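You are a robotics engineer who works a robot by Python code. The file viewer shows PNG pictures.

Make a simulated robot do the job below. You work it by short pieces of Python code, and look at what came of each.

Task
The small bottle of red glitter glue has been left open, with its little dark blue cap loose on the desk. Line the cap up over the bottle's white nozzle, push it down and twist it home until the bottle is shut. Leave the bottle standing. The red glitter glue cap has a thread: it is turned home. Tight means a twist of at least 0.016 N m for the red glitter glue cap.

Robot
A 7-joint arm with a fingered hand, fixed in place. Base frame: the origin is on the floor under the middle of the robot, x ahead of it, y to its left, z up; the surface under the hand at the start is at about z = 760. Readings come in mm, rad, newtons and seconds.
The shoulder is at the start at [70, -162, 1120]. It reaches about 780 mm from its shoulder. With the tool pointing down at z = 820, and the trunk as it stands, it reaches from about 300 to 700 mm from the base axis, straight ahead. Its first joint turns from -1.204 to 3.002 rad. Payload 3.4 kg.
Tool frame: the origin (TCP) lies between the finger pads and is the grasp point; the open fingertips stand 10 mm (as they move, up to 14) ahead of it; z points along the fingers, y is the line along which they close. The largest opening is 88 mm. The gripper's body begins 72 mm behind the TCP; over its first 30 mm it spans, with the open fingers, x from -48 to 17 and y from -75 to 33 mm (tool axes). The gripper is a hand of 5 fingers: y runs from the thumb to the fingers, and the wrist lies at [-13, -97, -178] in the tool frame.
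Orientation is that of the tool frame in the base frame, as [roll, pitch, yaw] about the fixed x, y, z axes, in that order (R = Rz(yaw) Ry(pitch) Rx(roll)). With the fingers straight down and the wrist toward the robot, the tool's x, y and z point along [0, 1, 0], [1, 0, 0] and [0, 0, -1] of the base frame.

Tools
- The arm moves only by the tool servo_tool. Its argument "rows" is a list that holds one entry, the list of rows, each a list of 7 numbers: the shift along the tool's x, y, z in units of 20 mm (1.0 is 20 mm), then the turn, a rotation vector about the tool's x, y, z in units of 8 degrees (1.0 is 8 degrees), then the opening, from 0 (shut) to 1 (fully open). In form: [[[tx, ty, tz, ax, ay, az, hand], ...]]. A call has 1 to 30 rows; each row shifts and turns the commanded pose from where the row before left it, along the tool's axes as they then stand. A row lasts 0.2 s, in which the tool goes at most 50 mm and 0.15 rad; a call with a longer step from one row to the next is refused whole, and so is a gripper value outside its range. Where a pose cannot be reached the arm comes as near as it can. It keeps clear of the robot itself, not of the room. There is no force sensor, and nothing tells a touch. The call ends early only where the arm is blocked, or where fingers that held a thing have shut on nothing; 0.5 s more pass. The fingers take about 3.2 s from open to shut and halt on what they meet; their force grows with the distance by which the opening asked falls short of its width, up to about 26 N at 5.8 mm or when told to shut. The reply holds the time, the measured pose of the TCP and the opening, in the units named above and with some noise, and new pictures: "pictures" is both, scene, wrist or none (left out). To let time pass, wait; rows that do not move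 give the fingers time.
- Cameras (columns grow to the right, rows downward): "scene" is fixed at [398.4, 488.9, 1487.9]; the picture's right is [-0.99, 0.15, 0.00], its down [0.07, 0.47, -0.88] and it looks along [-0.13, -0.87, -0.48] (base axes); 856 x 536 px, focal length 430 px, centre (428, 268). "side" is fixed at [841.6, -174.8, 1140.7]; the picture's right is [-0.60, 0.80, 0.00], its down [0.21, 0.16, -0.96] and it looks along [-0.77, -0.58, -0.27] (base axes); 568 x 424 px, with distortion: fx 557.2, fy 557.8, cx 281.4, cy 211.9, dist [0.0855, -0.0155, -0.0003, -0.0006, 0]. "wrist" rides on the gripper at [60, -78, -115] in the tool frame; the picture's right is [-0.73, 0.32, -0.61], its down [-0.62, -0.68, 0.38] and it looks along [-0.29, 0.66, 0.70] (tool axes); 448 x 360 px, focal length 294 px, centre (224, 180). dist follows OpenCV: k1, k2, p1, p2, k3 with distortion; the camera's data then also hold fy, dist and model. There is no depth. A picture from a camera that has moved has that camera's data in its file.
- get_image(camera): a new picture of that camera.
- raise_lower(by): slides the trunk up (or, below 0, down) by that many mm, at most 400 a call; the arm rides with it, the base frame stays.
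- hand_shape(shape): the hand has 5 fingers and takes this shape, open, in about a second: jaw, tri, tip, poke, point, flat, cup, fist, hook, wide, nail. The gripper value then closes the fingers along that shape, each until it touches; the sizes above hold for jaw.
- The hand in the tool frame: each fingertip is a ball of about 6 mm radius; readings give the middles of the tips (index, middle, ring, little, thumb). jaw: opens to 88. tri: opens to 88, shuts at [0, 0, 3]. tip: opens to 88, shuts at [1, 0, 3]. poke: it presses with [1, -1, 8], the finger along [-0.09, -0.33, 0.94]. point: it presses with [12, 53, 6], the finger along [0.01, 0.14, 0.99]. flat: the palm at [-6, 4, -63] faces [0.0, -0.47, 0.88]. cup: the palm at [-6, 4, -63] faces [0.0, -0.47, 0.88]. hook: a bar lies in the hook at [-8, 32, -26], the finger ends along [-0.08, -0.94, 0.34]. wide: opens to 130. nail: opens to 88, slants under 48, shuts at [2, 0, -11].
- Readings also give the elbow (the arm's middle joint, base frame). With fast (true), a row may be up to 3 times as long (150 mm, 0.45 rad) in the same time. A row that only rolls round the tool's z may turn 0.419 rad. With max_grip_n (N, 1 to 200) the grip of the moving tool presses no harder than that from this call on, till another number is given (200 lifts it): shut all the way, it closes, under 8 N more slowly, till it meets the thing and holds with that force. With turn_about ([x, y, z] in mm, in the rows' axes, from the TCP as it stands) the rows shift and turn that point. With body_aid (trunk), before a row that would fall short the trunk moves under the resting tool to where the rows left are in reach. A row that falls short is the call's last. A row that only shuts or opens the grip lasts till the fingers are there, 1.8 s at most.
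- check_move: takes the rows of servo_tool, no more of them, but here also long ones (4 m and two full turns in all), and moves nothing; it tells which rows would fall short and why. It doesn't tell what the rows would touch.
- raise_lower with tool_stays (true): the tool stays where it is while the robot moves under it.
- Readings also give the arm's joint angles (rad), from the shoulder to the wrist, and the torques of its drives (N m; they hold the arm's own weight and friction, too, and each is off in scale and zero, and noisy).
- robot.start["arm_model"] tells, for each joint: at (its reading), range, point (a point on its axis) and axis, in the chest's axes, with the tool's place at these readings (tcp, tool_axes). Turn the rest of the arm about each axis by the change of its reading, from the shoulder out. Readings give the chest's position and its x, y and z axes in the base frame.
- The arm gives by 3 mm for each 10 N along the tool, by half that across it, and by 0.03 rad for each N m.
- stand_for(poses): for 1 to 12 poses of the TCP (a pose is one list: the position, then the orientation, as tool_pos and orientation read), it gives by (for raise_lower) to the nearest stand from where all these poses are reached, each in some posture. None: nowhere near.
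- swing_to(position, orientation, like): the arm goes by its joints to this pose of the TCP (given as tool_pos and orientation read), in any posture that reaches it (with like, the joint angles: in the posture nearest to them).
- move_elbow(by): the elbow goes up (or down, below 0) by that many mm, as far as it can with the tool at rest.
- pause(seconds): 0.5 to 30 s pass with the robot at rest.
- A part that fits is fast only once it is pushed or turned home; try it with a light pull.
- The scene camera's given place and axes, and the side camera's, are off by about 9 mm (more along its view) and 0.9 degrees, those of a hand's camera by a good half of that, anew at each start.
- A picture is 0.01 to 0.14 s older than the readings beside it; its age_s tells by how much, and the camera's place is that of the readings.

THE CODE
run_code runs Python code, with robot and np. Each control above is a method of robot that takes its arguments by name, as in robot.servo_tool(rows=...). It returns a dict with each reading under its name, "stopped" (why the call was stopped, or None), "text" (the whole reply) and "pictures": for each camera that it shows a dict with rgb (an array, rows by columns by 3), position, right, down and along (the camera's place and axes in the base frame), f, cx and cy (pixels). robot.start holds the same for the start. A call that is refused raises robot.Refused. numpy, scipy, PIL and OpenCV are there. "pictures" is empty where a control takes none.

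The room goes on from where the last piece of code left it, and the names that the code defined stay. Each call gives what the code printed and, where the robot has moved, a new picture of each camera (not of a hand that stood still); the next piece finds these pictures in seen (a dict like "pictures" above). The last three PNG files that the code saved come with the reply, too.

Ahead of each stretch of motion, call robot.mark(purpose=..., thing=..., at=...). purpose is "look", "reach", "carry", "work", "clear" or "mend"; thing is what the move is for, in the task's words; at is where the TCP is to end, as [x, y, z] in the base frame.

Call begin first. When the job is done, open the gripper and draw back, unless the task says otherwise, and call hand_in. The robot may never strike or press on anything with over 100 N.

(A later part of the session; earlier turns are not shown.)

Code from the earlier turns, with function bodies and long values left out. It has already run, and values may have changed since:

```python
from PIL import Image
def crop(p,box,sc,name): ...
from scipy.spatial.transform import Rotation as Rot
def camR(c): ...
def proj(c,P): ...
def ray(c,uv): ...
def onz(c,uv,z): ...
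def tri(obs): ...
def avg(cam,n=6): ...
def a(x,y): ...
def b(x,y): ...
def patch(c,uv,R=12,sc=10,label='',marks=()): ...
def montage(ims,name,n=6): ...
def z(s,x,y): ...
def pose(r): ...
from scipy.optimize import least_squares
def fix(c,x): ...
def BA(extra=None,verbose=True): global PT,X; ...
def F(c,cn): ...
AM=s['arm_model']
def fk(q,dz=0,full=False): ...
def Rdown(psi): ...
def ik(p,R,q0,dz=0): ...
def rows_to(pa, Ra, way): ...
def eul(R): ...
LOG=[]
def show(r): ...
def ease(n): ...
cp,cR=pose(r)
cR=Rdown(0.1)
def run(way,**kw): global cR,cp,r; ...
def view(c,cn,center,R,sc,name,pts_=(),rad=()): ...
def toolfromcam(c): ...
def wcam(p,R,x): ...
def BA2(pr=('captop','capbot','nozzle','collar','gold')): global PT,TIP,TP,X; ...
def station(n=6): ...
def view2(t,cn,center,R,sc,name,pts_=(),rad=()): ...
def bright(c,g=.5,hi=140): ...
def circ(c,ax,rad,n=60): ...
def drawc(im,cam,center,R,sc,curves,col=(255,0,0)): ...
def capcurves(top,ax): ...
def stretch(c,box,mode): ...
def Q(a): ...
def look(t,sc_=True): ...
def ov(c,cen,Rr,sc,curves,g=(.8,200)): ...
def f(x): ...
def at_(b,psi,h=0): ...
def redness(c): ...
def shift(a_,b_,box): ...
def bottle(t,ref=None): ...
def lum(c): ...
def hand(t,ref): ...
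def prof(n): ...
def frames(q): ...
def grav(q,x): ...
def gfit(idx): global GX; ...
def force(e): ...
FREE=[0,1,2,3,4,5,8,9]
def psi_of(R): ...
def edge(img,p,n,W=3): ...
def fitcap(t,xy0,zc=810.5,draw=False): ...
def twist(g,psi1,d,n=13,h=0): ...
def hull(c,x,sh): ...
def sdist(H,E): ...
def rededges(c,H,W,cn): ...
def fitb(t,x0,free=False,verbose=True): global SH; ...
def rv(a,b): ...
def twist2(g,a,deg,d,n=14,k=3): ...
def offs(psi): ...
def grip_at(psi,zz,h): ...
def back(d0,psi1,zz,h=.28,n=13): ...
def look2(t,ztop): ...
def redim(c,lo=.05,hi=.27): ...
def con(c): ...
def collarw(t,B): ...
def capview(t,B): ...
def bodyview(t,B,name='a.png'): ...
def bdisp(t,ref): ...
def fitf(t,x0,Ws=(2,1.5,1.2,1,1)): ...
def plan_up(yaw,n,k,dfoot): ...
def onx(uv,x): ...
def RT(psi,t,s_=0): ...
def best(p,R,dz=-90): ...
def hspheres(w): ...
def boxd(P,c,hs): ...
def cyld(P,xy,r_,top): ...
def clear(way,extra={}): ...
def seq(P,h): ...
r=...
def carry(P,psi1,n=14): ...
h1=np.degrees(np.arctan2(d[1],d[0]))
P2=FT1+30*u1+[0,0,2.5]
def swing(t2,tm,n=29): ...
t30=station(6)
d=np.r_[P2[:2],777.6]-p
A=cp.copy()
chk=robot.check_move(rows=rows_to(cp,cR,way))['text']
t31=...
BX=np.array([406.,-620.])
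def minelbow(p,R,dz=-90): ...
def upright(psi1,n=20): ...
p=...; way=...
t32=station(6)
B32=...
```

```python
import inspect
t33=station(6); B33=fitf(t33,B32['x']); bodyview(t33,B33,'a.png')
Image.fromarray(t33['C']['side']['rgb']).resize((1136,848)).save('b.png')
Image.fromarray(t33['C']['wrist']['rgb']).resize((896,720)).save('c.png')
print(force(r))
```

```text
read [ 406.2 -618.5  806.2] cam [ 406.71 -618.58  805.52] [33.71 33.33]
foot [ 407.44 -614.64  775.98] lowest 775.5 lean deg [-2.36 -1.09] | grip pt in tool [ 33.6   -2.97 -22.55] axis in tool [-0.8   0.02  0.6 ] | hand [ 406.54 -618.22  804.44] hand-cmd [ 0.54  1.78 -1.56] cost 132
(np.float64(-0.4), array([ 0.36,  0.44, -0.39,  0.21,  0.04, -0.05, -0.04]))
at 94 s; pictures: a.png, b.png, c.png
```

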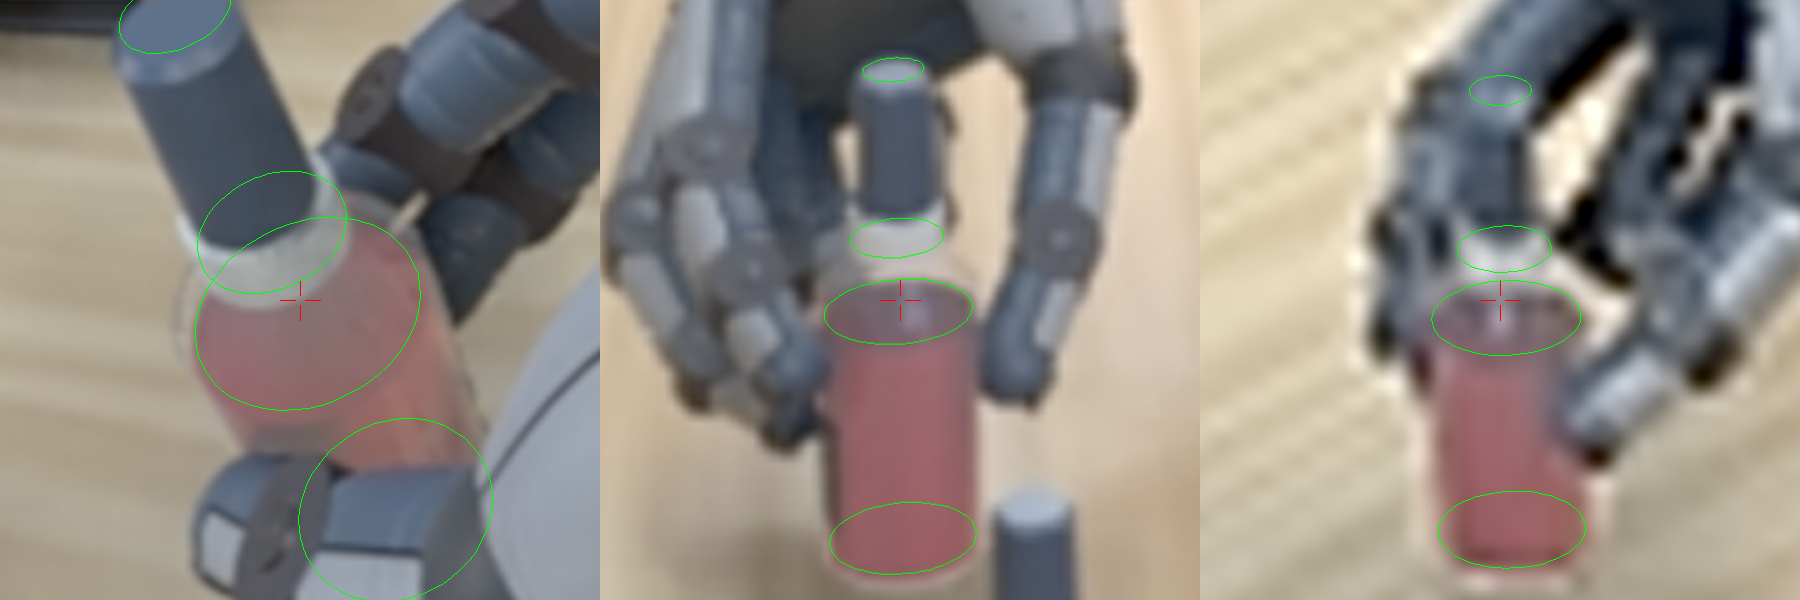

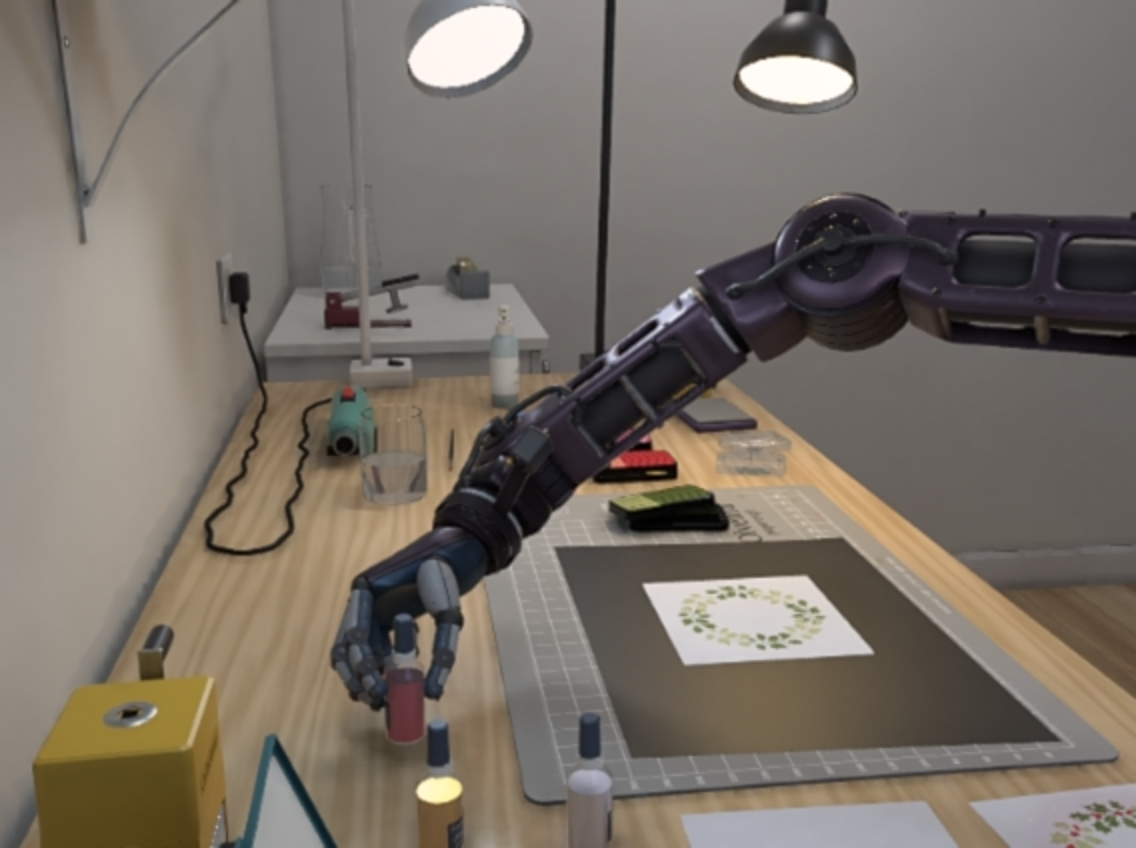

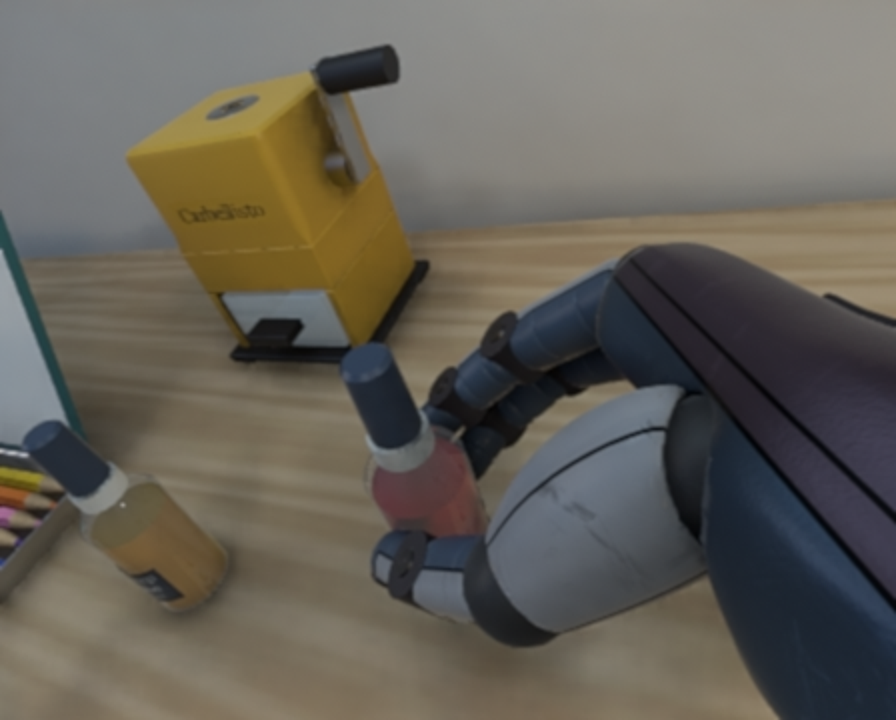

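```python
ax=np.r_[np.tan(np.radians([-1.8,-1.0])),1]; w=rv(ax,np.array([0,0,1.]))
tgt=cp+[6,-4,-15.3]
way=[]
for u,v in zip([.35,.75,1,1,1,1],[.15,.45,.72,.88,.96,1]):
    way.append((cp+(tgt-cp)*[u,u,v],Rot.from_rotvec(w*u).as_matrix()@cR,0))
print(robot.check_move(rows=rows_to(cp,cR,way))['text']); print(clear(way))
robot.mark(purpose='mend',thing='red glitter glue bottle: stand it on the desk',at=[float(v) for v in tgt])
run(way); print(force(r))
t34=station(6); x=B33['x'].copy(); x[:2]+=[5,-4.5]; x[2:4]=0; x[4]=760.7; B34=fitf(t34,x); bodyview(t34,B34,'a.png')
```

```text
every row is in reach
fingertips at the last pose, as now bent (base frame): [[427.0, -627.0, 795.0], [422.0, -634.0, 783.0], [370.0, -657.0, 805.0], [364.0, -663.0, 800.0], [401.0, -608.0, 791.0]]
{'gold': 81, 'silver': 117, 'sharp': 90, 'crank': 90, 'lid': 161, 'wall': 143, 'desk': 7, 'ink': 191}
t 95.7 stop None p [ 412.4 -623.1  791.9] psi -45.3 z axis(deg) [32.6  32.84] w 16.2
  tips [[8.8, 14.0, 3.7], [-6.6, 14.5, 4.8], [-20.2, -4.9, -52.3], [-30.0, -4.3, -56.0], [0.9, -18.3, 3.5]]
  q [-1.035, 1.705, 0.023, 0.853, 0.737, 0.822, 2.3] tau [4.56, 8.72, 2.96, -2.75, 0.49, 0.3, -0.09] chest [0.1, -3.1, 1030.0]
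  cmd [ 412.  -624.   790.7]
(np.float64(-0.5), array([-0.39,  0.56,  0.1 ,  0.11,  0.03,  0.01, -0.06]))
read [ 412.4 -623.1  791.9] cam [ 412.67 -622.03  791.65] [32.52 32.88]
foot [ 413.29 -618.96  762.3 ] lowest 762.1 lean deg [-0.33 -0.9 ] | grip pt in tool [ 34.28  -1.95 -22.82] axis in tool [-0.8  0.   0.6] | hand [ 412.72 -622.42  790.13] hand-cmd [ 0.72  1.58 -0.57] cost 152
at 96 s; pictures: scene, wrist, side, a.png
```

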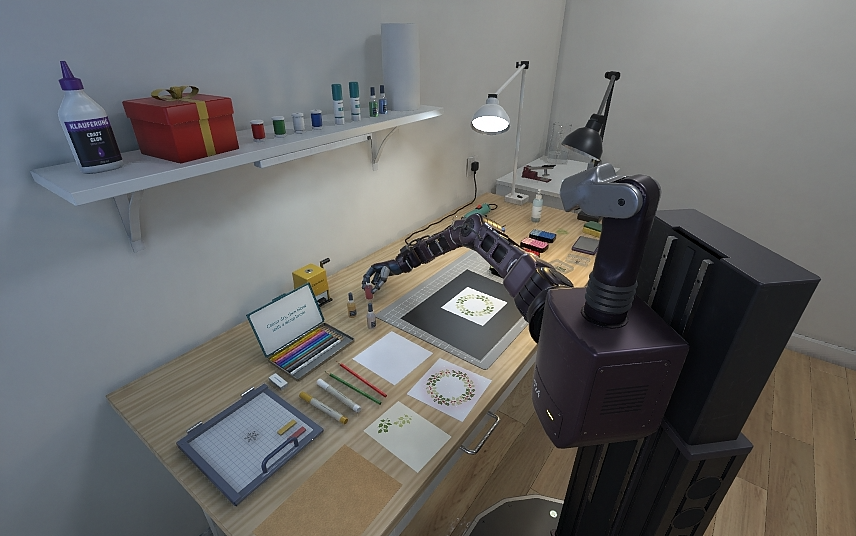

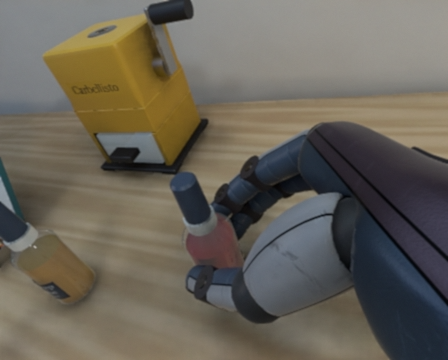

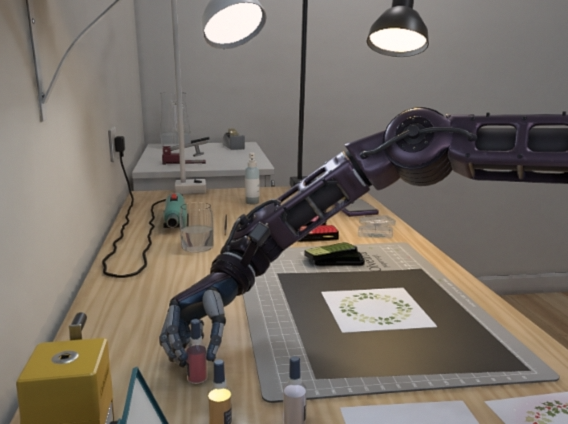

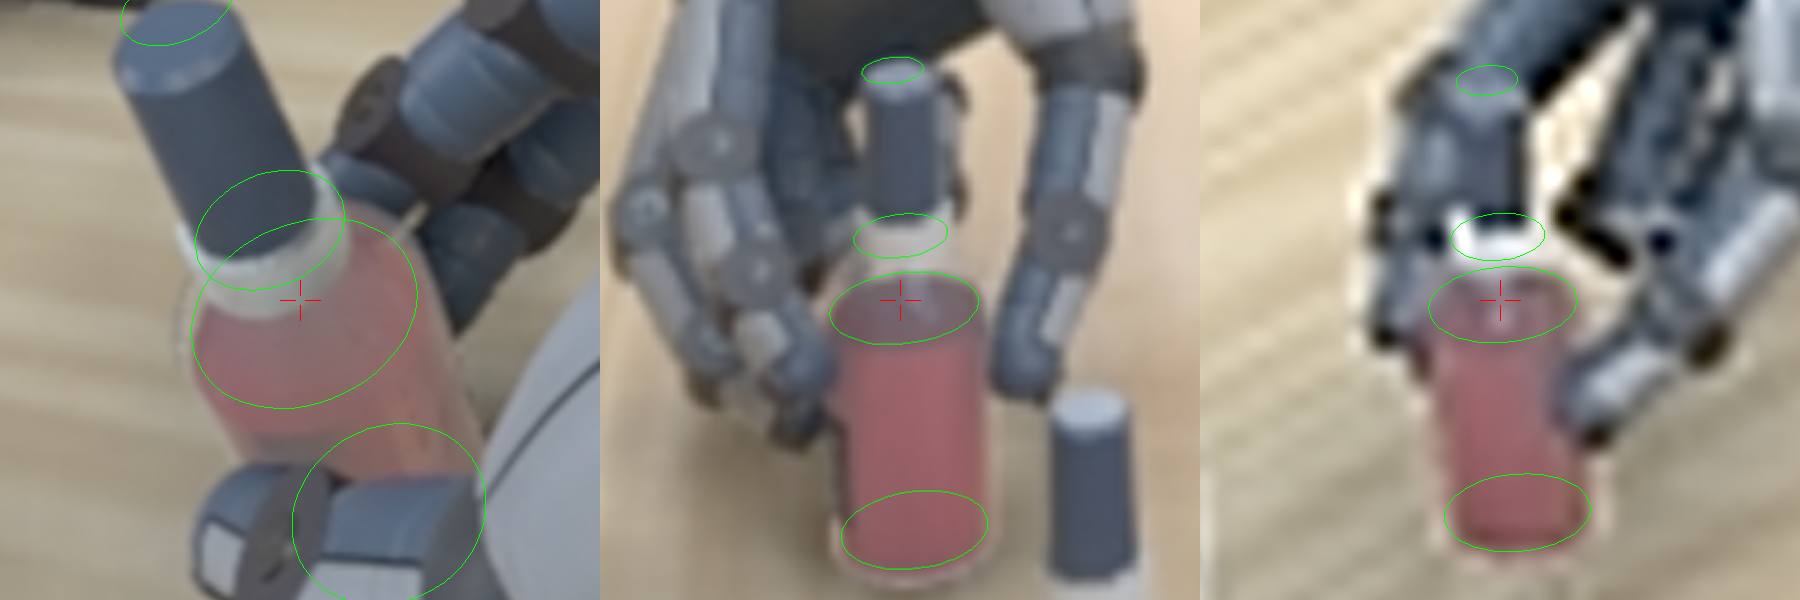

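```python
way=[(cp+[0,0,-1.1],cR,0),(cp+[0,0,-2.0],cR,0)]
run(way); print(force(r))
t35=station(6); x=B34['x'].copy(); x[4]-=1.5; B35=fitf(t35,x); bodyview(t35,B35,'a.png')
print([force(robot.get_image(camera='side'))[0] for i in range(0)])
```

```text
t 96.3 stop None p [ 411.4 -622.5  789.2] psi -45.2 z axis(deg) [32.62 32.81] w 16.2
  tips [[8.8, 14.0, 3.7], [-6.6, 14.5, 4.8], [-20.2, -4.9, -52.3], [-30.0, -4.3, -56.0], [0.9, -18.3, 3.5]]
  q [-1.066, 1.709, 0.042, 0.85, 0.749, 0.827, 2.293] tau [4.22, 7.94, 2.22, -2.65, 0.22, 0.25, -0.14] chest [-0.1, -2.9, 1030.1]
  cmd [ 412.  -624.   788.7]
(np.float64(1.1), array([-0.21,  0.58, -0.13, -0.04, -0.03,  0.1 , -0.06]))
read [ 411.4 -622.5  789.2] cam [ 411.66 -621.54  790.03] [32.53 32.91]
foot [ 413.21 -618.67  760.71] lowest 760.6 lean deg [-0.62 -0.25] | grip pt in tool [ 34.99  -1.76 -22.54] axis in tool [-0.8   0.01  0.6 ] | hand [ 411.72 -621.66  788.15] hand-cmd [-0.28  2.34 -0.55] cost 174
[]
at 96 s; pictures: scene, wrist, side, a.png
```

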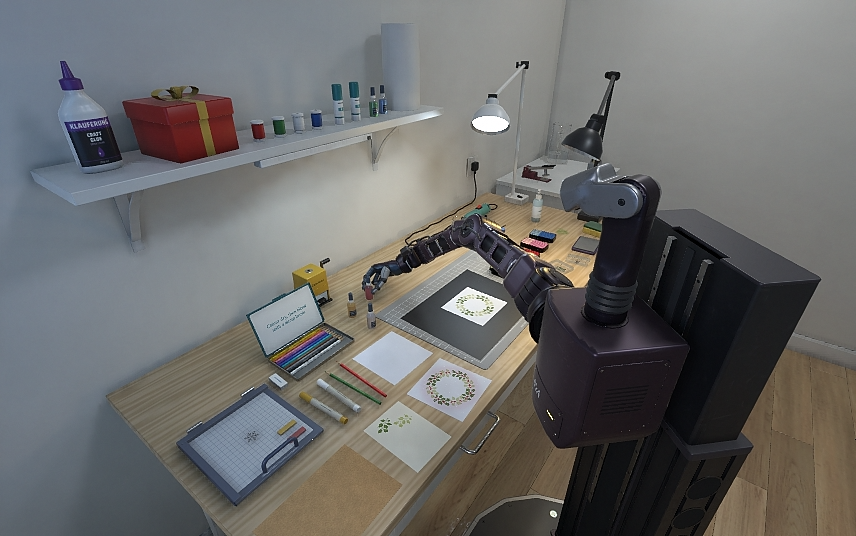

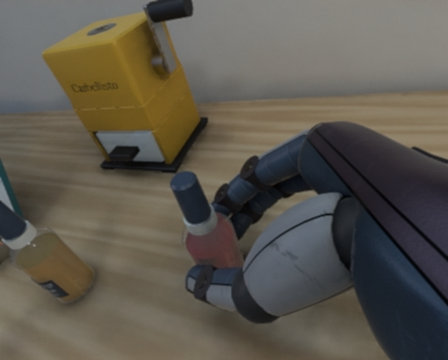

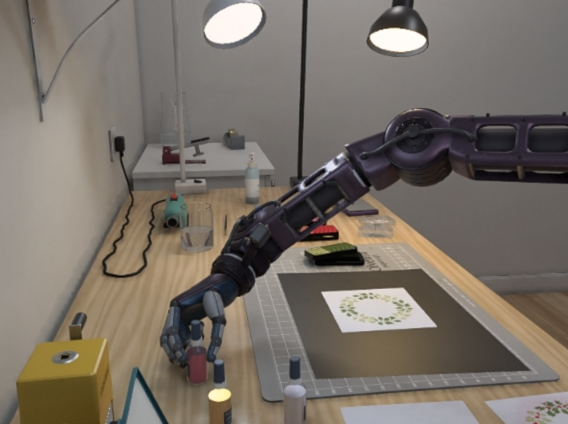

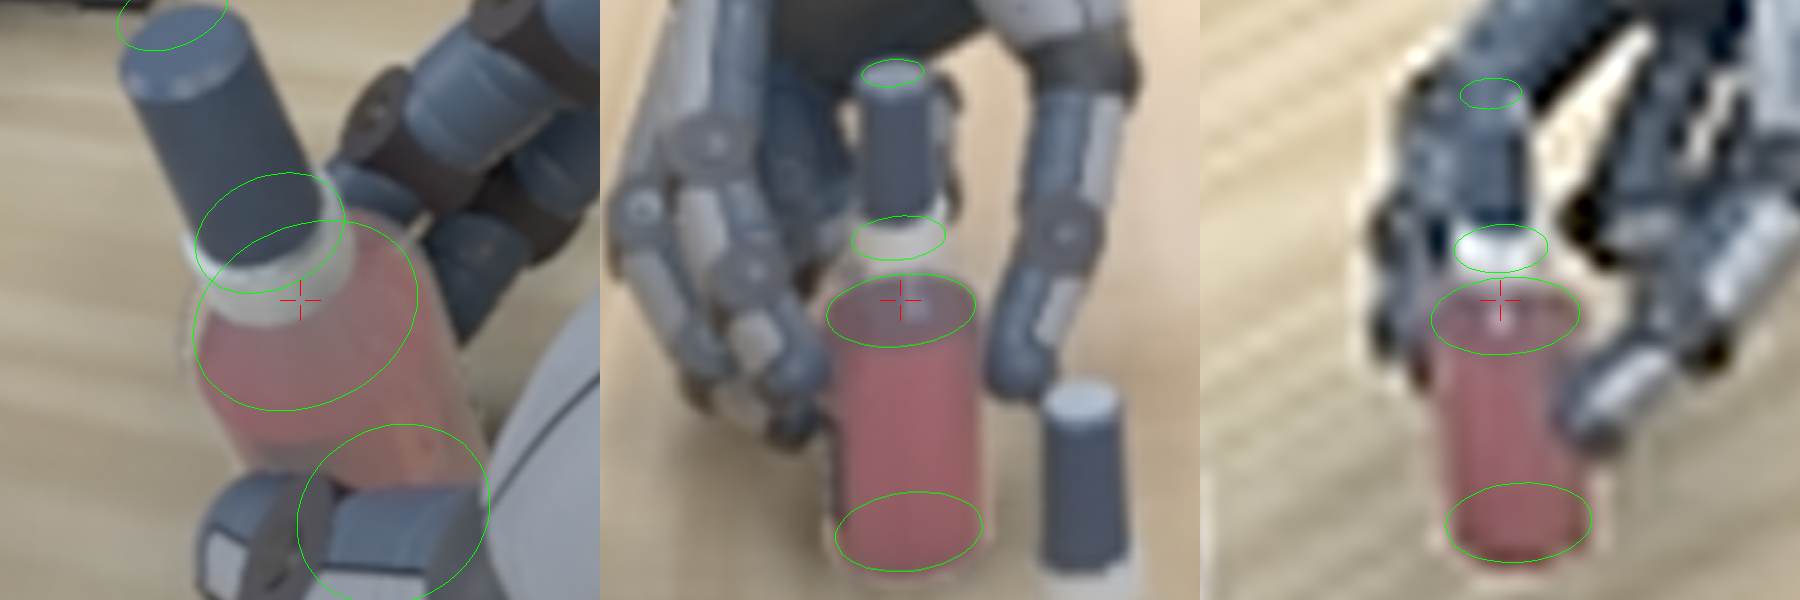

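```python
for e in LOG[::2]:
    R=Rot.from_euler('xyz',e['orientation']).as_matrix()
    print(e['time'],e['tool_pos'],'psi %.0f'%psi_of(R),'tilt %.0f'%np.degrees(np.arccos(-R[2,2])),e['joint angles'],'elb',e['elbow'][2],'w',e['gripper_width'],'F',force(e)[0])
```

```text
1.7 [318.1, -446.6, 904.1] psi 0 tilt 0 [-0.934, 1.134, 1.398, 2.101, 1.48, -1.414, 0.098] elb 962.1 w 87.7 F 0.2
6.4 [376.4, -654.4, 774.5] psi -42 tilt 0 [-0.857, 1.456, 0.691, 1.253, 1.26, -0.791, 0.48] elb 1003.0 w 20.2 F -0.3
11.1 [437.8, -630.4, 850.9] psi -10 tilt 3 [-0.824, 1.656, 0.691, 1.019, 1.944, -0.831, -0.442] elb 1046.7 w 2.4 F -0.1
13.7 [437.4, -630.0, 833.7] psi -10 tilt 3 [-0.888, 1.662, 0.67, 0.998, 2.054, -0.77, -0.501] elb 1042.4 w 2.6 F 1.1
20.9 [433.1, -634.9, 833.0] psi -8 tilt 0 [-0.864, 1.761, 0.485, 0.876, 2.311, -0.806, -0.665] elb 1056.3 w 26.0 F -0.4
24.4 [433.3, -634.0, 833.0] psi -8 tilt 0 [-0.848, 1.752, 0.48, 0.89, 2.293, -0.805, -0.656] elb 1059.0 w 2.8 F 3.1
31.5 [432.9, -635.2, 833.7] psi -10 tilt 0 [-0.792, 1.745, 0.436, 0.918, 2.241, -0.787, -0.585] elb 1058.7 w 26.5 F -0.4
36.9 [427.6, -632.8, 830.4] psi -110 tilt 5 [-1.007, 2.126, 0.297, 1.04, 1.492, -1.23, 1.915] elb 1096.4 w 1.3 F 5.2
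42.5 [424.0, -650.4, 831.3] psi -10 tilt 4 [0.438, 1.403, -0.208, 0.899, 1.648, -1.025, -0.538] elb 990.6 w 26.5 F 0.3
45.7 [422.7, -650.7, 831.2] psi -10 tilt 4 [0.436, 1.4, -0.204, 0.894, 1.648, -1.021, -0.543] elb 987.6 w 3.2 F 6.0
50.9 [426.5, -645.6, 828.2] psi -104 tilt 4 [1.747, 1.229, -2.002, 1.009, 1.035, -1.422, 1.689] elb 1043.7 w 1.6 F 5.8
54.2 [432.0, -637.8, 830.4] psi -104 tilt 4 [1.794, 1.208, -2.07, 1.023, 1.066, -1.431, 1.714] elb 1051.2 w 0.0 F -0.4
58.2 [428.1, -627.9, 827.7] psi -72 tilt 20 [1.85, 1.218, -2.14, 1.084, 1.059, -1.354, 1.108] elb 1051.5 w 0.0 F 2.3
63.9 [423.4, -611.6, 825.7] psi -72 tilt 20 [1.873, 1.257, -2.135, 1.199, 1.025, -1.408, 1.169] elb 1048.0 w 32.6 F -0.1
69.3 [457.3, -687.5, 811.5] psi 26 tilt 40 [1.588, 1.445, -1.957, 0.859, 2.457, -0.504, -1.763] elb 1019.1 w 45.3 F 0.3
72.5 [458.4, -688.3, 774.6] psi 26 tilt 40 [1.382, 1.398, -1.881, 0.794, 2.716, -0.457, -1.963] elb 1007.8 w 18.0 F 2.0
77.4 [259.9, -605.1, 778.4] psi 69 tilt 36 [1.794, 1.951, -2.03, 1.133, 2.512, -1.229, -2.512] elb 996.1 w 17.6 F 1.7
85.7 [267.7, -609.5, 814.2] psi -110 tilt 34 [-0.808, 2.117, -0.154, 1.223, 1.745, -1.426, 1.543] elb 1118.8 w 43.2 F 0.3
89.1 [266.6, -610.0, 778.5] psi -110 tilt 34 [-0.986, 2.178, -0.194, 1.183, 1.885, -1.274, 1.552] elb 1102.1 w 17.5 F 3.2
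95.7 [412.4, -623.1, 791.9] psi -45 tilt 54 [-1.035, 1.705, 0.023, 0.853, 0.737, 0.822, 2.3] elb 1026.4 w 16.2 F -0.5
at 96 s; pictures: none, as the robot has not moved
```

```python
TA=np.array(AM['tool_axes']).T
def fk(q,chest=np.array([0,-3,1030.])):
    P,A,Rs,tcp=frames(q); Rc=np.array(r['chest axes']).T
    return chest+Rc@(tcp*1000), Rc@Rs[-1][0]@TA
q0=np.array(r['joint angles']); print(fk(q0),cR)
def ik(p,R,q,wq=.02):
    f=lambda x:np.r_[(fk(x)[0]-p),200*Rot.from_matrix(fk(x)[1]@R.T).as_rotvec(),wq*(x-q)]
    return least_squares(f,q).x
BX=np.array([413.2,-618.8])
Rg=Rdown(-10)@Q(np.array([0,-.07,1.]))
p1=np.r_[BX,875.]
q1=ik(p1,Rg,np.array([-.85,1.7,.5,1.0,2.0,-.8,-.5])); print(q1)
def mk(n=16,zup=885):
    way=[]
    for u in prof(n):
        p,R=fk(q0+(q1-q0)*u)
        z=cp[2]+(875-cp[2])*np.sin(min(1,u*2.2)*np.pi/2)
        way.append((np.r_[cp[:2]+(BX-cp[:2])*u,z],R,.6))
    way[-1]=(p1,Rg,.6)
    return way
way=mk()
for (p,R,h),row in zip(way,rows_to(cp,cR,way)[0]): print(p,'psi %.0f'%psi_of(R),R[:,2],round(np.linalg.norm(row[3:6])*8,1))
tw=[(np.r_[BX,830.],Rdown(ps)@Q(np.array([0,-.07,1.])),0) for ps in(-10,-30,-50,-70,-90,-110)]
print(robot.check_move(rows=rows_to(cp,cR,way+tw))['text']); print(clear(way+tw))
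for e in LOG:
    if 20<e['time']<56: print(e['time'],e['gripper_width'],[e['fingertips'][i] for i in(0,1,4)])
```

```text
(array([ 412.6 , -619.89,  791.47]), array([[ 0.42,  0.71,  0.57],
       [ 0.41, -0.71,  0.57],
       [ 0.81, -0.01, -0.59]])) [[ 0.42  0.71  0.57]
 [ 0.41 -0.71  0.58]
 [ 0.81 -0.01 -0.59]]
[-0.67  1.49  0.84  1.17  1.67 -1.01 -0.34]
[ 412.04 -623.83  798.62] psi -46 [ 0.6   0.51 -0.61] 5.0
[ 412.12 -623.48  817.93] psi -49 [ 0.65  0.39 -0.65] 8.9
[ 412.2  -623.13  835.7 ] psi -52 [ 0.68  0.27 -0.68] 8.0
[ 412.28 -622.79  850.99] psi -54 [ 0.69  0.15 -0.71] 7.1
[ 412.36 -622.44  862.98] psi -55 [ 0.67  0.04 -0.74] 6.3
[ 412.44 -622.09  871.05] psi -56 [ 0.64 -0.04 -0.77] 5.7
[ 412.52 -621.75  874.77] psi -56 [ 0.58 -0.1  -0.81] 5.2
[ 412.6 -621.4  875. ] psi -54 [ 0.51 -0.14 -0.85] 4.9
[ 412.68 -621.05  875.  ] psi -52 [ 0.44 -0.15 -0.88] 5.0
[ 412.76 -620.71  875.  ] psi -48 [ 0.37 -0.14 -0.92] 5.3
[ 412.84 -620.36  875.  ] psi -44 [ 0.29 -0.12 -0.95] 5.9
[ 412.92 -620.01  875.  ] psi -38 [ 0.23 -0.09 -0.97] 6.6
[ 413.   -619.67  875.  ] psi -32 [ 0.17 -0.06 -0.98] 7.5
[ 413.08 -619.32  875.  ] psi -24 [ 0.12 -0.04 -0.99] 8.3
[ 413.16 -618.97  875.  ] psi -15 [ 0.08 -0.02 -1.  ] 9.2
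[ 413.2 -618.8  875. ] psi -10 [ 0.07 -0.01 -1.  ] 5.0
every row is in reach
fingertips at the last pose, as now bent (base frame): [[416.0, -633.0, 828.0], [401.0, -629.0, 828.0], [396.0, -602.0, 882.0], [388.0, -599.0, 886.0], [420.0, -601.0, 826.0]]
{'gold': 43, 'silver': 83, 'sharp': 66, 'crank': 65, 'lid': 60, 'wall': 137, 'desk': 20, 'ink': 194}
20.9 26.0 [[4.9, 17.9, 2.3], [-8.2, 18.2, 2.8], [-0.9, -19.2, 2.0]]
23.4 5.3 [[4.6, 10.8, 2.9], [-9.1, 3.8, 1.8], [0.2, -8.6, 1.7]]
24.4 2.8 [[6.3, 10.7, 4.0], [-9.5, 0.4, 1.9], [-0.5, -6.7, 2.8]]
27.4 2.9 [[6.3, 10.7, 4.0], [-8.7, 1.0, 1.0], [1.1, -5.9, 2.9]]
31.5 26.5 [[4.1, 18.6, 3.5], [-8.3, 17.5, 3.0], [-0.7, -18.9, 2.2]]
33.6 3.3 [[7.4, 5.2, 4.1], [-8.6, 4.8, 1.7], [-1.7, -8.5, 1.2]]
36.9 1.3 [[7.0, 7.6, 3.8], [-9.8, 4.1, 2.5], [-1.8, -6.5, 0.9]]
41.3 26.5 [[5.2, 17.9, 3.2], [-9.5, 18.9, 3.0], [-0.1, -19.0, 2.1]]
42.5 26.5 [[5.2, 17.9, 3.2], [-9.5, 18.9, 3.0], [-0.1, -19.0, 2.1]]
44.6 3.7 [[6.2, 10.4, 2.9], [-9.4, 5.1, 2.8], [0.1, -8.8, 2.1]]
45.7 3.2 [[6.2, 10.4, 2.9], [-9.1, 4.4, 1.7], [0.1, -6.3, 2.0]]
48.5 2.5 [[6.2, 10.1, 4.4], [-10.0, 2.6, 1.9], [-0.7, -5.7, 0.8]]
50.9 1.6 [[5.4, 4.0, 2.1], [-11.1, 5.1, 4.3], [-0.2, 0.7, -1.0]]
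52.6 0.9 [[5.3, 4.8, 2.9], [-11.1, 5.1, 4.3], [-0.9, 2.0, -0.5]]
54.2 0.0 [[5.3, 0.1, 0.9], [-8.9, 8.5, 6.5], [-2.6, 1.3, -0.1]]
at 96 s; pictures: scene, wrist, side
```

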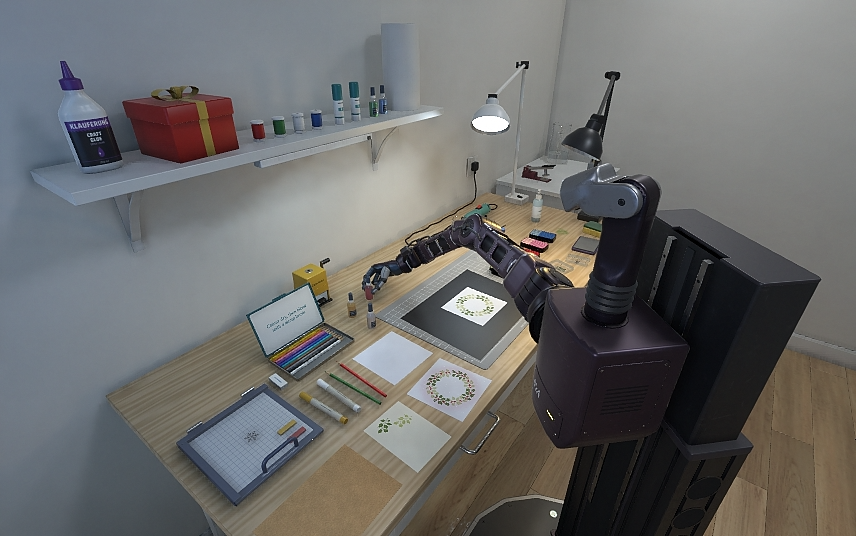

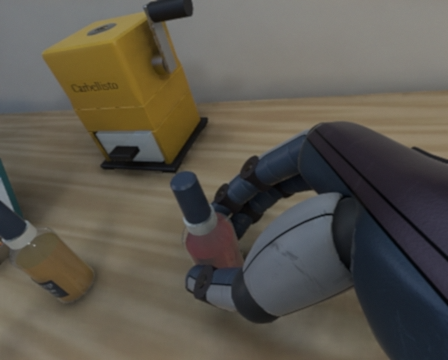

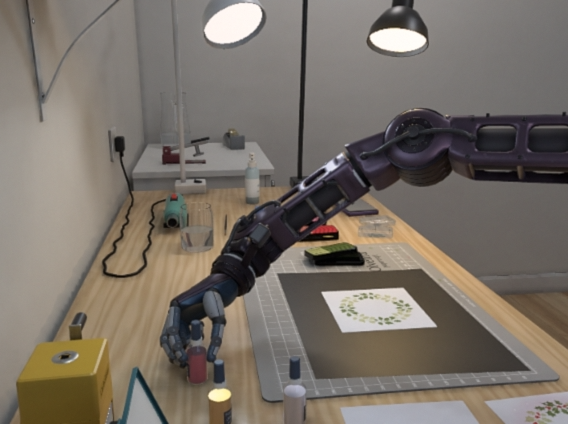

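```python
robot.mark(purpose='clear',thing='red glitter glue bottle',at=[float(v) for v in cp])
run([(cp,cR,.7)]); print(force(r))
t36=station(6); B36=fitf(t36,B35['x']); bodyview(t36,B36,'a.png')
```

```text
t 97.7 stop None p [ 411.9 -621.9  790.7] psi -45.1 z axis(deg) [32.46 32.84] w 59.3
  tips [[7.4, 37.1, 2.6], [-7.3, 37.0, 3.1], [-21.3, -5.7, -46.9], [-30.9, -5.3, -53.1], [-0.4, -38.2, 1.7]]
  q [-1.066, 1.709, 0.044, 0.85, 0.75, 0.826, 2.292] tau [4.88, 7.73, 2.59, -2.72, 0.4, 0.24, -0.06] chest [0.1, -3.1, 1030.0]
  cmd [ 412.  -624.   788.7]
(np.float64(0.0), array([ 0.07,  0.13, -0.07,  0.07,  0.01, -0.01, -0.01]))
read [ 411.9 -621.9  790.7] cam [ 411.79 -621.53  789.48] [32.53 32.91]
foot [ 412.78 -618.9   760.29] lowest 760.1 lean deg [-0.66 -0.59] | grip pt in tool [ 33.68  -3.03 -23.02] axis in tool [-0.8   0.01  0.6 ] | hand [ 412.88 -622.39  788.48] hand-cmd [ 0.88  1.61 -0.22] cost 101
at 98 s; pictures: scene, wrist, side, a.png
```

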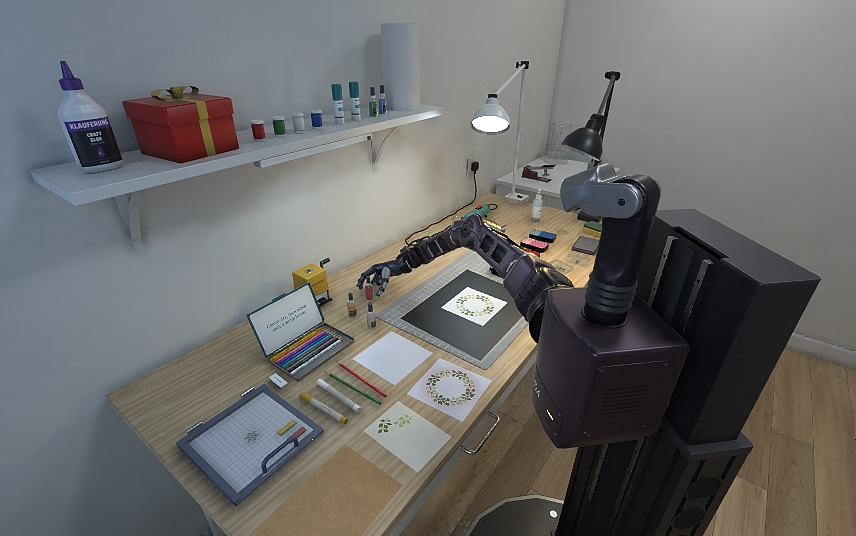

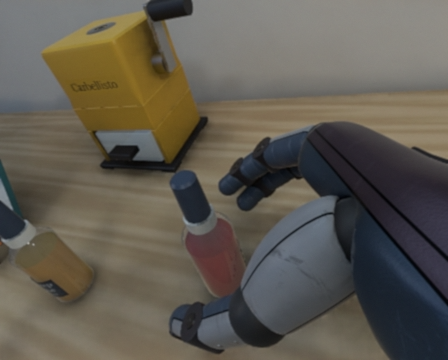

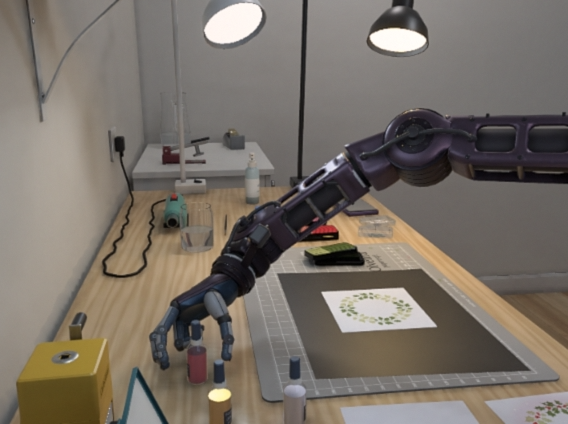

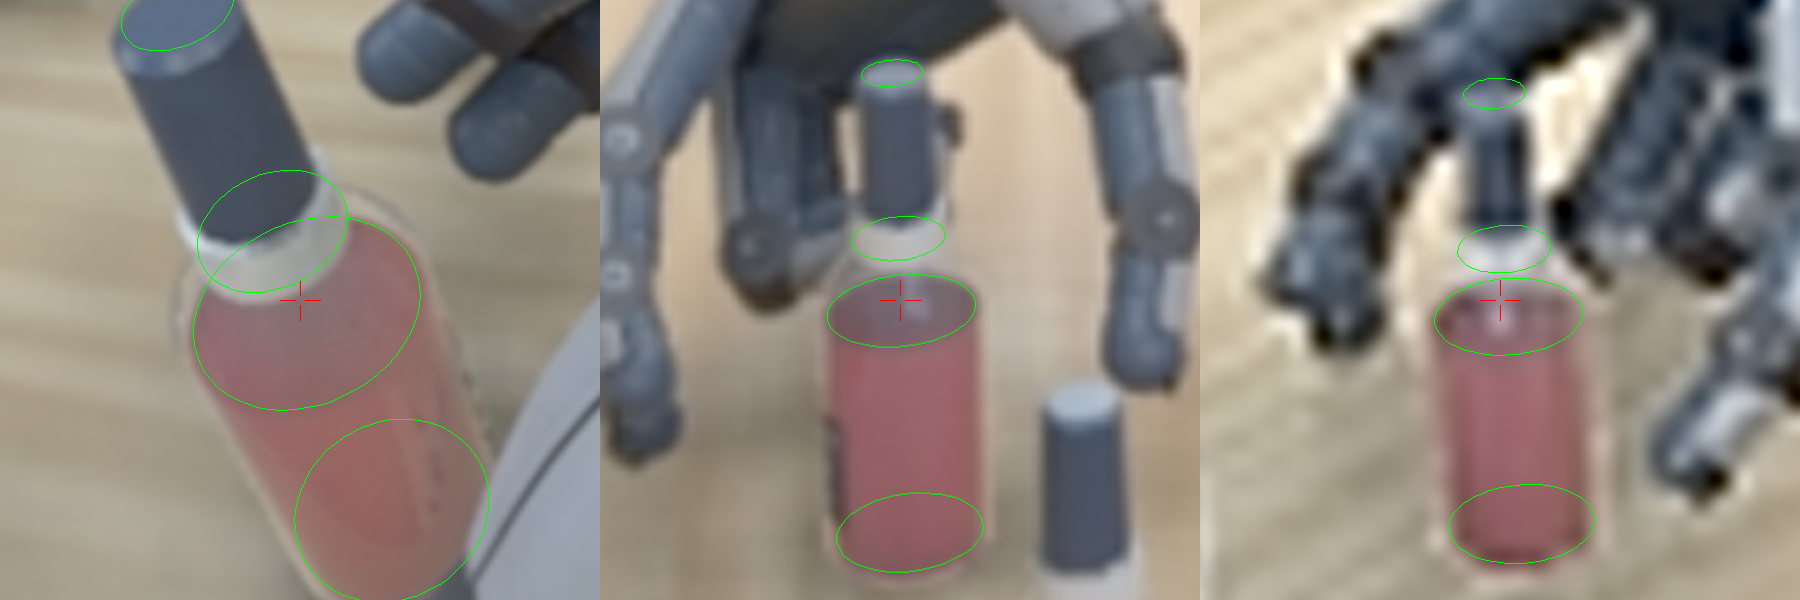

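```python
BX=np.array([412.6,-619.1]); p1=np.r_[BX-[-.5,1.3],872.]
q0=np.array(r['joint angles']); q1=ik(p1,Rg,np.array([-.85,1.7,.5,1.0,2.0,-.8,-.5]))
v=np.array([.25,.5,.7,.9,1.1,1.2,1.3,1.3,1.3,1.3,1.3,1.2,1.1,1.0,.9,.85,.45]); U=np.cumsum(v)/v.sum()
zs=[798,820,844,862,872,876,877,877,877,877,877,877,876,875,874,873,872]
way=[(np.r_[cp[:2]+(p1[:2]-cp[:2])*u,z],fk(q0+(q1-q0)*u)[1],.7 if i<2 else .85) for i,(u,z) in enumerate(zip(U,zs))]; way[-1]=(p1,Rg,.85)
steps=[round(np.linalg.norm(row[3:6])*8,1) for row in rows_to(cp,cR,way)[0]]; print(steps)
txt=robot.check_move(rows=rows_to(cp,cR,way+tw))['text']; print(txt)
red={'red':lambda P:np.minimum(np.hypot(np.maximum(np.linalg.norm(P[:,:2]-BX,axis=1)-12,0),np.maximum(P[:,2]-808,0)),np.hypot(np.maximum(np.linalg.norm(P[:,:2]-BX,axis=1)-6.5,0),np.maximum(P[:,2]-838,0)))}
cl=clear(way,red); print(cl)
if txt.startswith('every') and max(steps)<8.5 and cl['red']>10:
    robot.mark(purpose='reach',thing='dark blue cap',at=[float(p1[0]),float(p1[1]),831.])
    run(way)
    t37=station(6); B37=fitb(t37,[*BX,0,0])
```

```text
[np.float64(2.5), np.float64(4.3), np.float64(5.6), np.float64(6.7), np.float64(7.4), np.float64(7.2), np.float64(6.8), np.float64(6.1), np.float64(5.8), np.float64(5.9), np.float64(6.5), np.float64(6.8), np.float64(7.1), np.float64(7.2), np.float64(7.1), np.float64(7.2), np.float64(4.0)]
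every row is in reach
fingertips at the last pose, as now bent (base frame): [[408.0, -655.0, 830.0], [394.0, -650.0, 830.0], [396.0, -602.0, 877.0], [387.0, -597.0, 883.0], [426.0, -582.0, 826.0]]
{'gold': 75, 'silver': 98, 'sharp': 55, 'crank': 56, 'lid': 129, 'wall': 134, 'desk': 17, 'ink': 195, 'red': 15}
t 102.3 stop None p [ 412.1 -618.9  871.3] psi -10.0 z axis(deg) [ 3.99 -0.99] w 71.0
  tips [[8.2, 43.2, 3.0], [-7.0, 43.1, 3.3], [-21.1, -5.5, -45.9], [-30.6, -6.5, -51.1], [0.1, -43.7, 2.0]]
  q [0.15, 1.791, -0.469, 1.196, 2.197, -0.693, -0.469] tau [4.5, 14.2, 5.08, -1.24, 0.03, 0.48, -0.01] chest [0.1, -3.0, 1030.2]
  cmd [ 413.1 -620.4  872. ]
read [ 412.1 -618.9  871.3] cam [ 412.82 -619.99  872.54] [ 4.1  -1.02]
foot [ 412.54 -619.18  760.35] lean deg [-0.22 -0.13] | grip pt in tool [-0.01 -4.09 42.07] axis in tool [ 0.45 -3.96] | hand [ 413.33 -619.3   871.61] hand-cmd [ 0.23  1.1  -0.39] cost 31
at 102 s; pictures: scene, wrist, side
```

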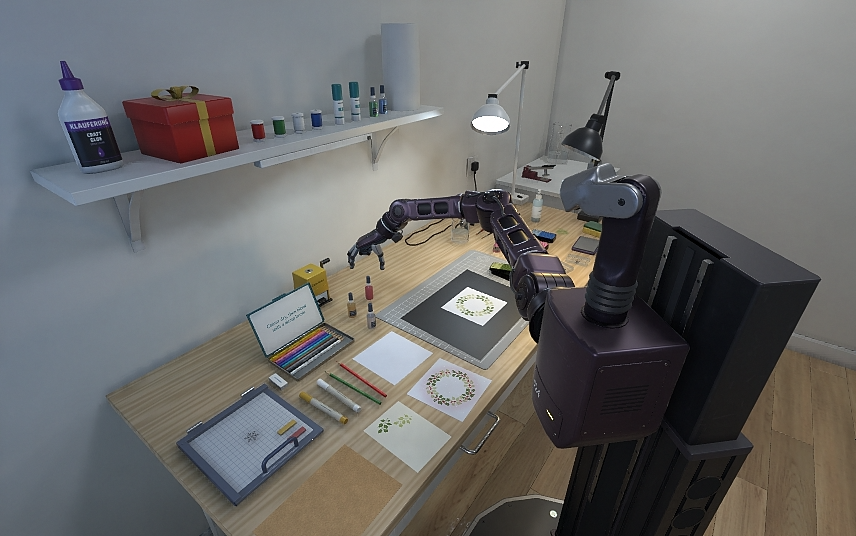

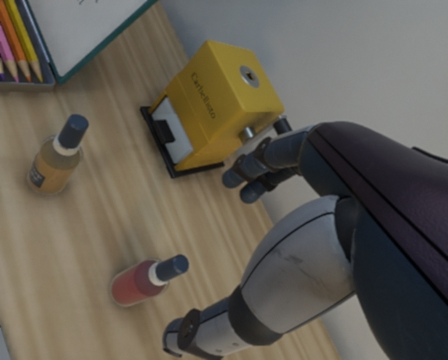

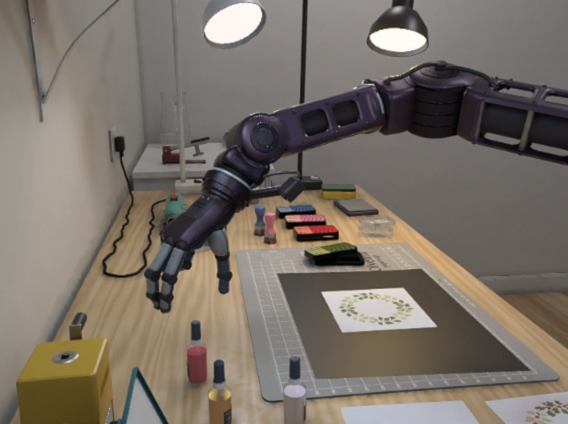

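```python
r=robot.hand_shape(shape='tip'); show(r)
fitcap(t37,BX).save('c.png'); print(collarw(t37,B37))
```

```text
t 103.2 stop None p [ 412.4 -618.6  871.3] psi -10.0 z axis(deg) [ 3.99 -0.99] w 82.0
  tips [[1.4, 49.1, 2.2], [-7.1, -3.9, -37.5], [-21.1, -5.5, -45.9], [-30.6, -6.5, -51.1], [0.2, -50.0, 1.1]]
  q [0.15, 1.791, -0.469, 1.196, 2.196, -0.691, -0.468] tau [5.05, 14.86, 4.77, -1.37, 0.13, 0.39, -0.04] chest [0.1, -3.0, 1030.2]
fit [ 411.39 -619.26  817.62  838.62    6.9     5.9     4.3 ] rms 0.1 tool [ 0.16 -3.49 33.13]
[ 73.  84.  98. 111. 123. 130. 133. 134. 133. 133. 132. 132. 133. 135.
 137. 140. 140. 137. 127. 110.  90.  71.  56.  48.]
at 103 s; pictures: scene, wrist, side, c.png
```

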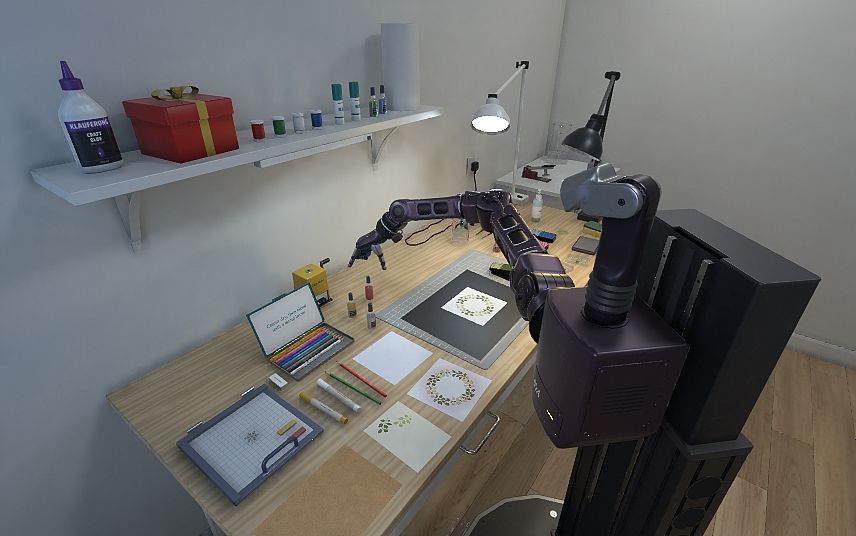

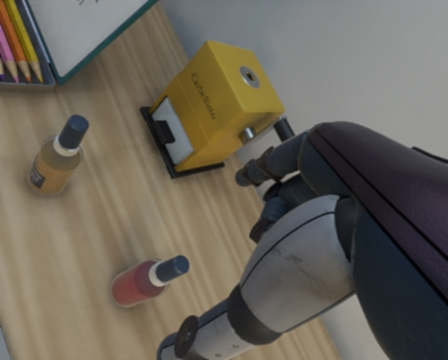

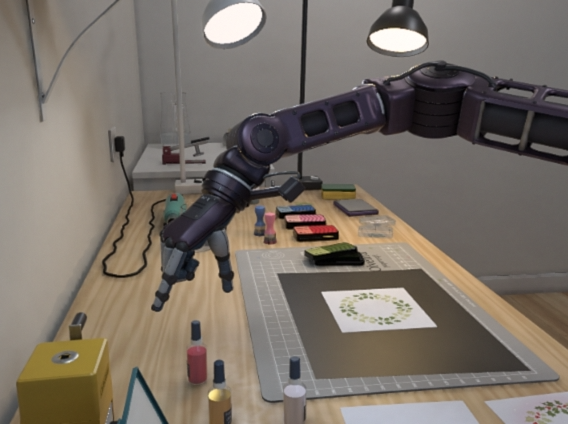

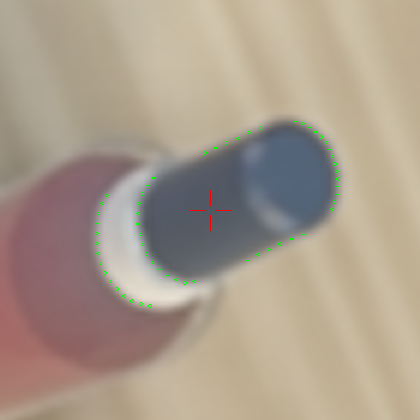

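```python
p2=np.array([412.2,-621.1,831.3])
way=[(cp+(p2-cp)*u,Rg,.28) for u in ease(10)]
run(way)
t38=station(8); B38=fitb(t38,[*BX,0,0]); capview(t38,B38); print(force(r))
```

```text
t 105.7 stop None p [ 412.1 -619.6  831.7] psi -10.0 z axis(deg) [ 3.99 -0.99] w 26.3
  tips [[0.2, 18.1, 3.5], [-7.0, -3.6, -40.5], [-21.3, -6.7, -46.7], [-31.0, -7.3, -51.9], [0.4, -18.3, 2.2]]
  q [0.162, 1.723, -0.527, 1.189, 2.182, -0.625, -0.499] tau [4.45, 14.39, 4.87, -1.41, 0.03, 0.33, 0.0] chest [0.1, -3.0, 1030.2]
  cmd [ 412.2 -621.1  831.3]
read [ 412.1 -619.6  831.7] cam [ 412.84 -619.38  831.75] [ 4.07 -1.05]
foot [ 412.46 -619.34  760.48] lean deg [0.51 0.93] | grip pt in tool [1.49 0.07 3.19] axis in tool [-0.7  -4.48] | hand [ 412.52 -619.62  832.67] hand-cmd [0.32 1.48 1.37] cost 78
top in tool [ 1.59  0.7  -4.77] bottom [ 1.35 -0.87 15.16]
(np.float64(0.5), array([-0.16, -0.21,  0.31, -0.16, -0.06, -0.04,  0.05]))
at 106 s; pictures: scene, wrist, side, a.png, b.png, c.png
```

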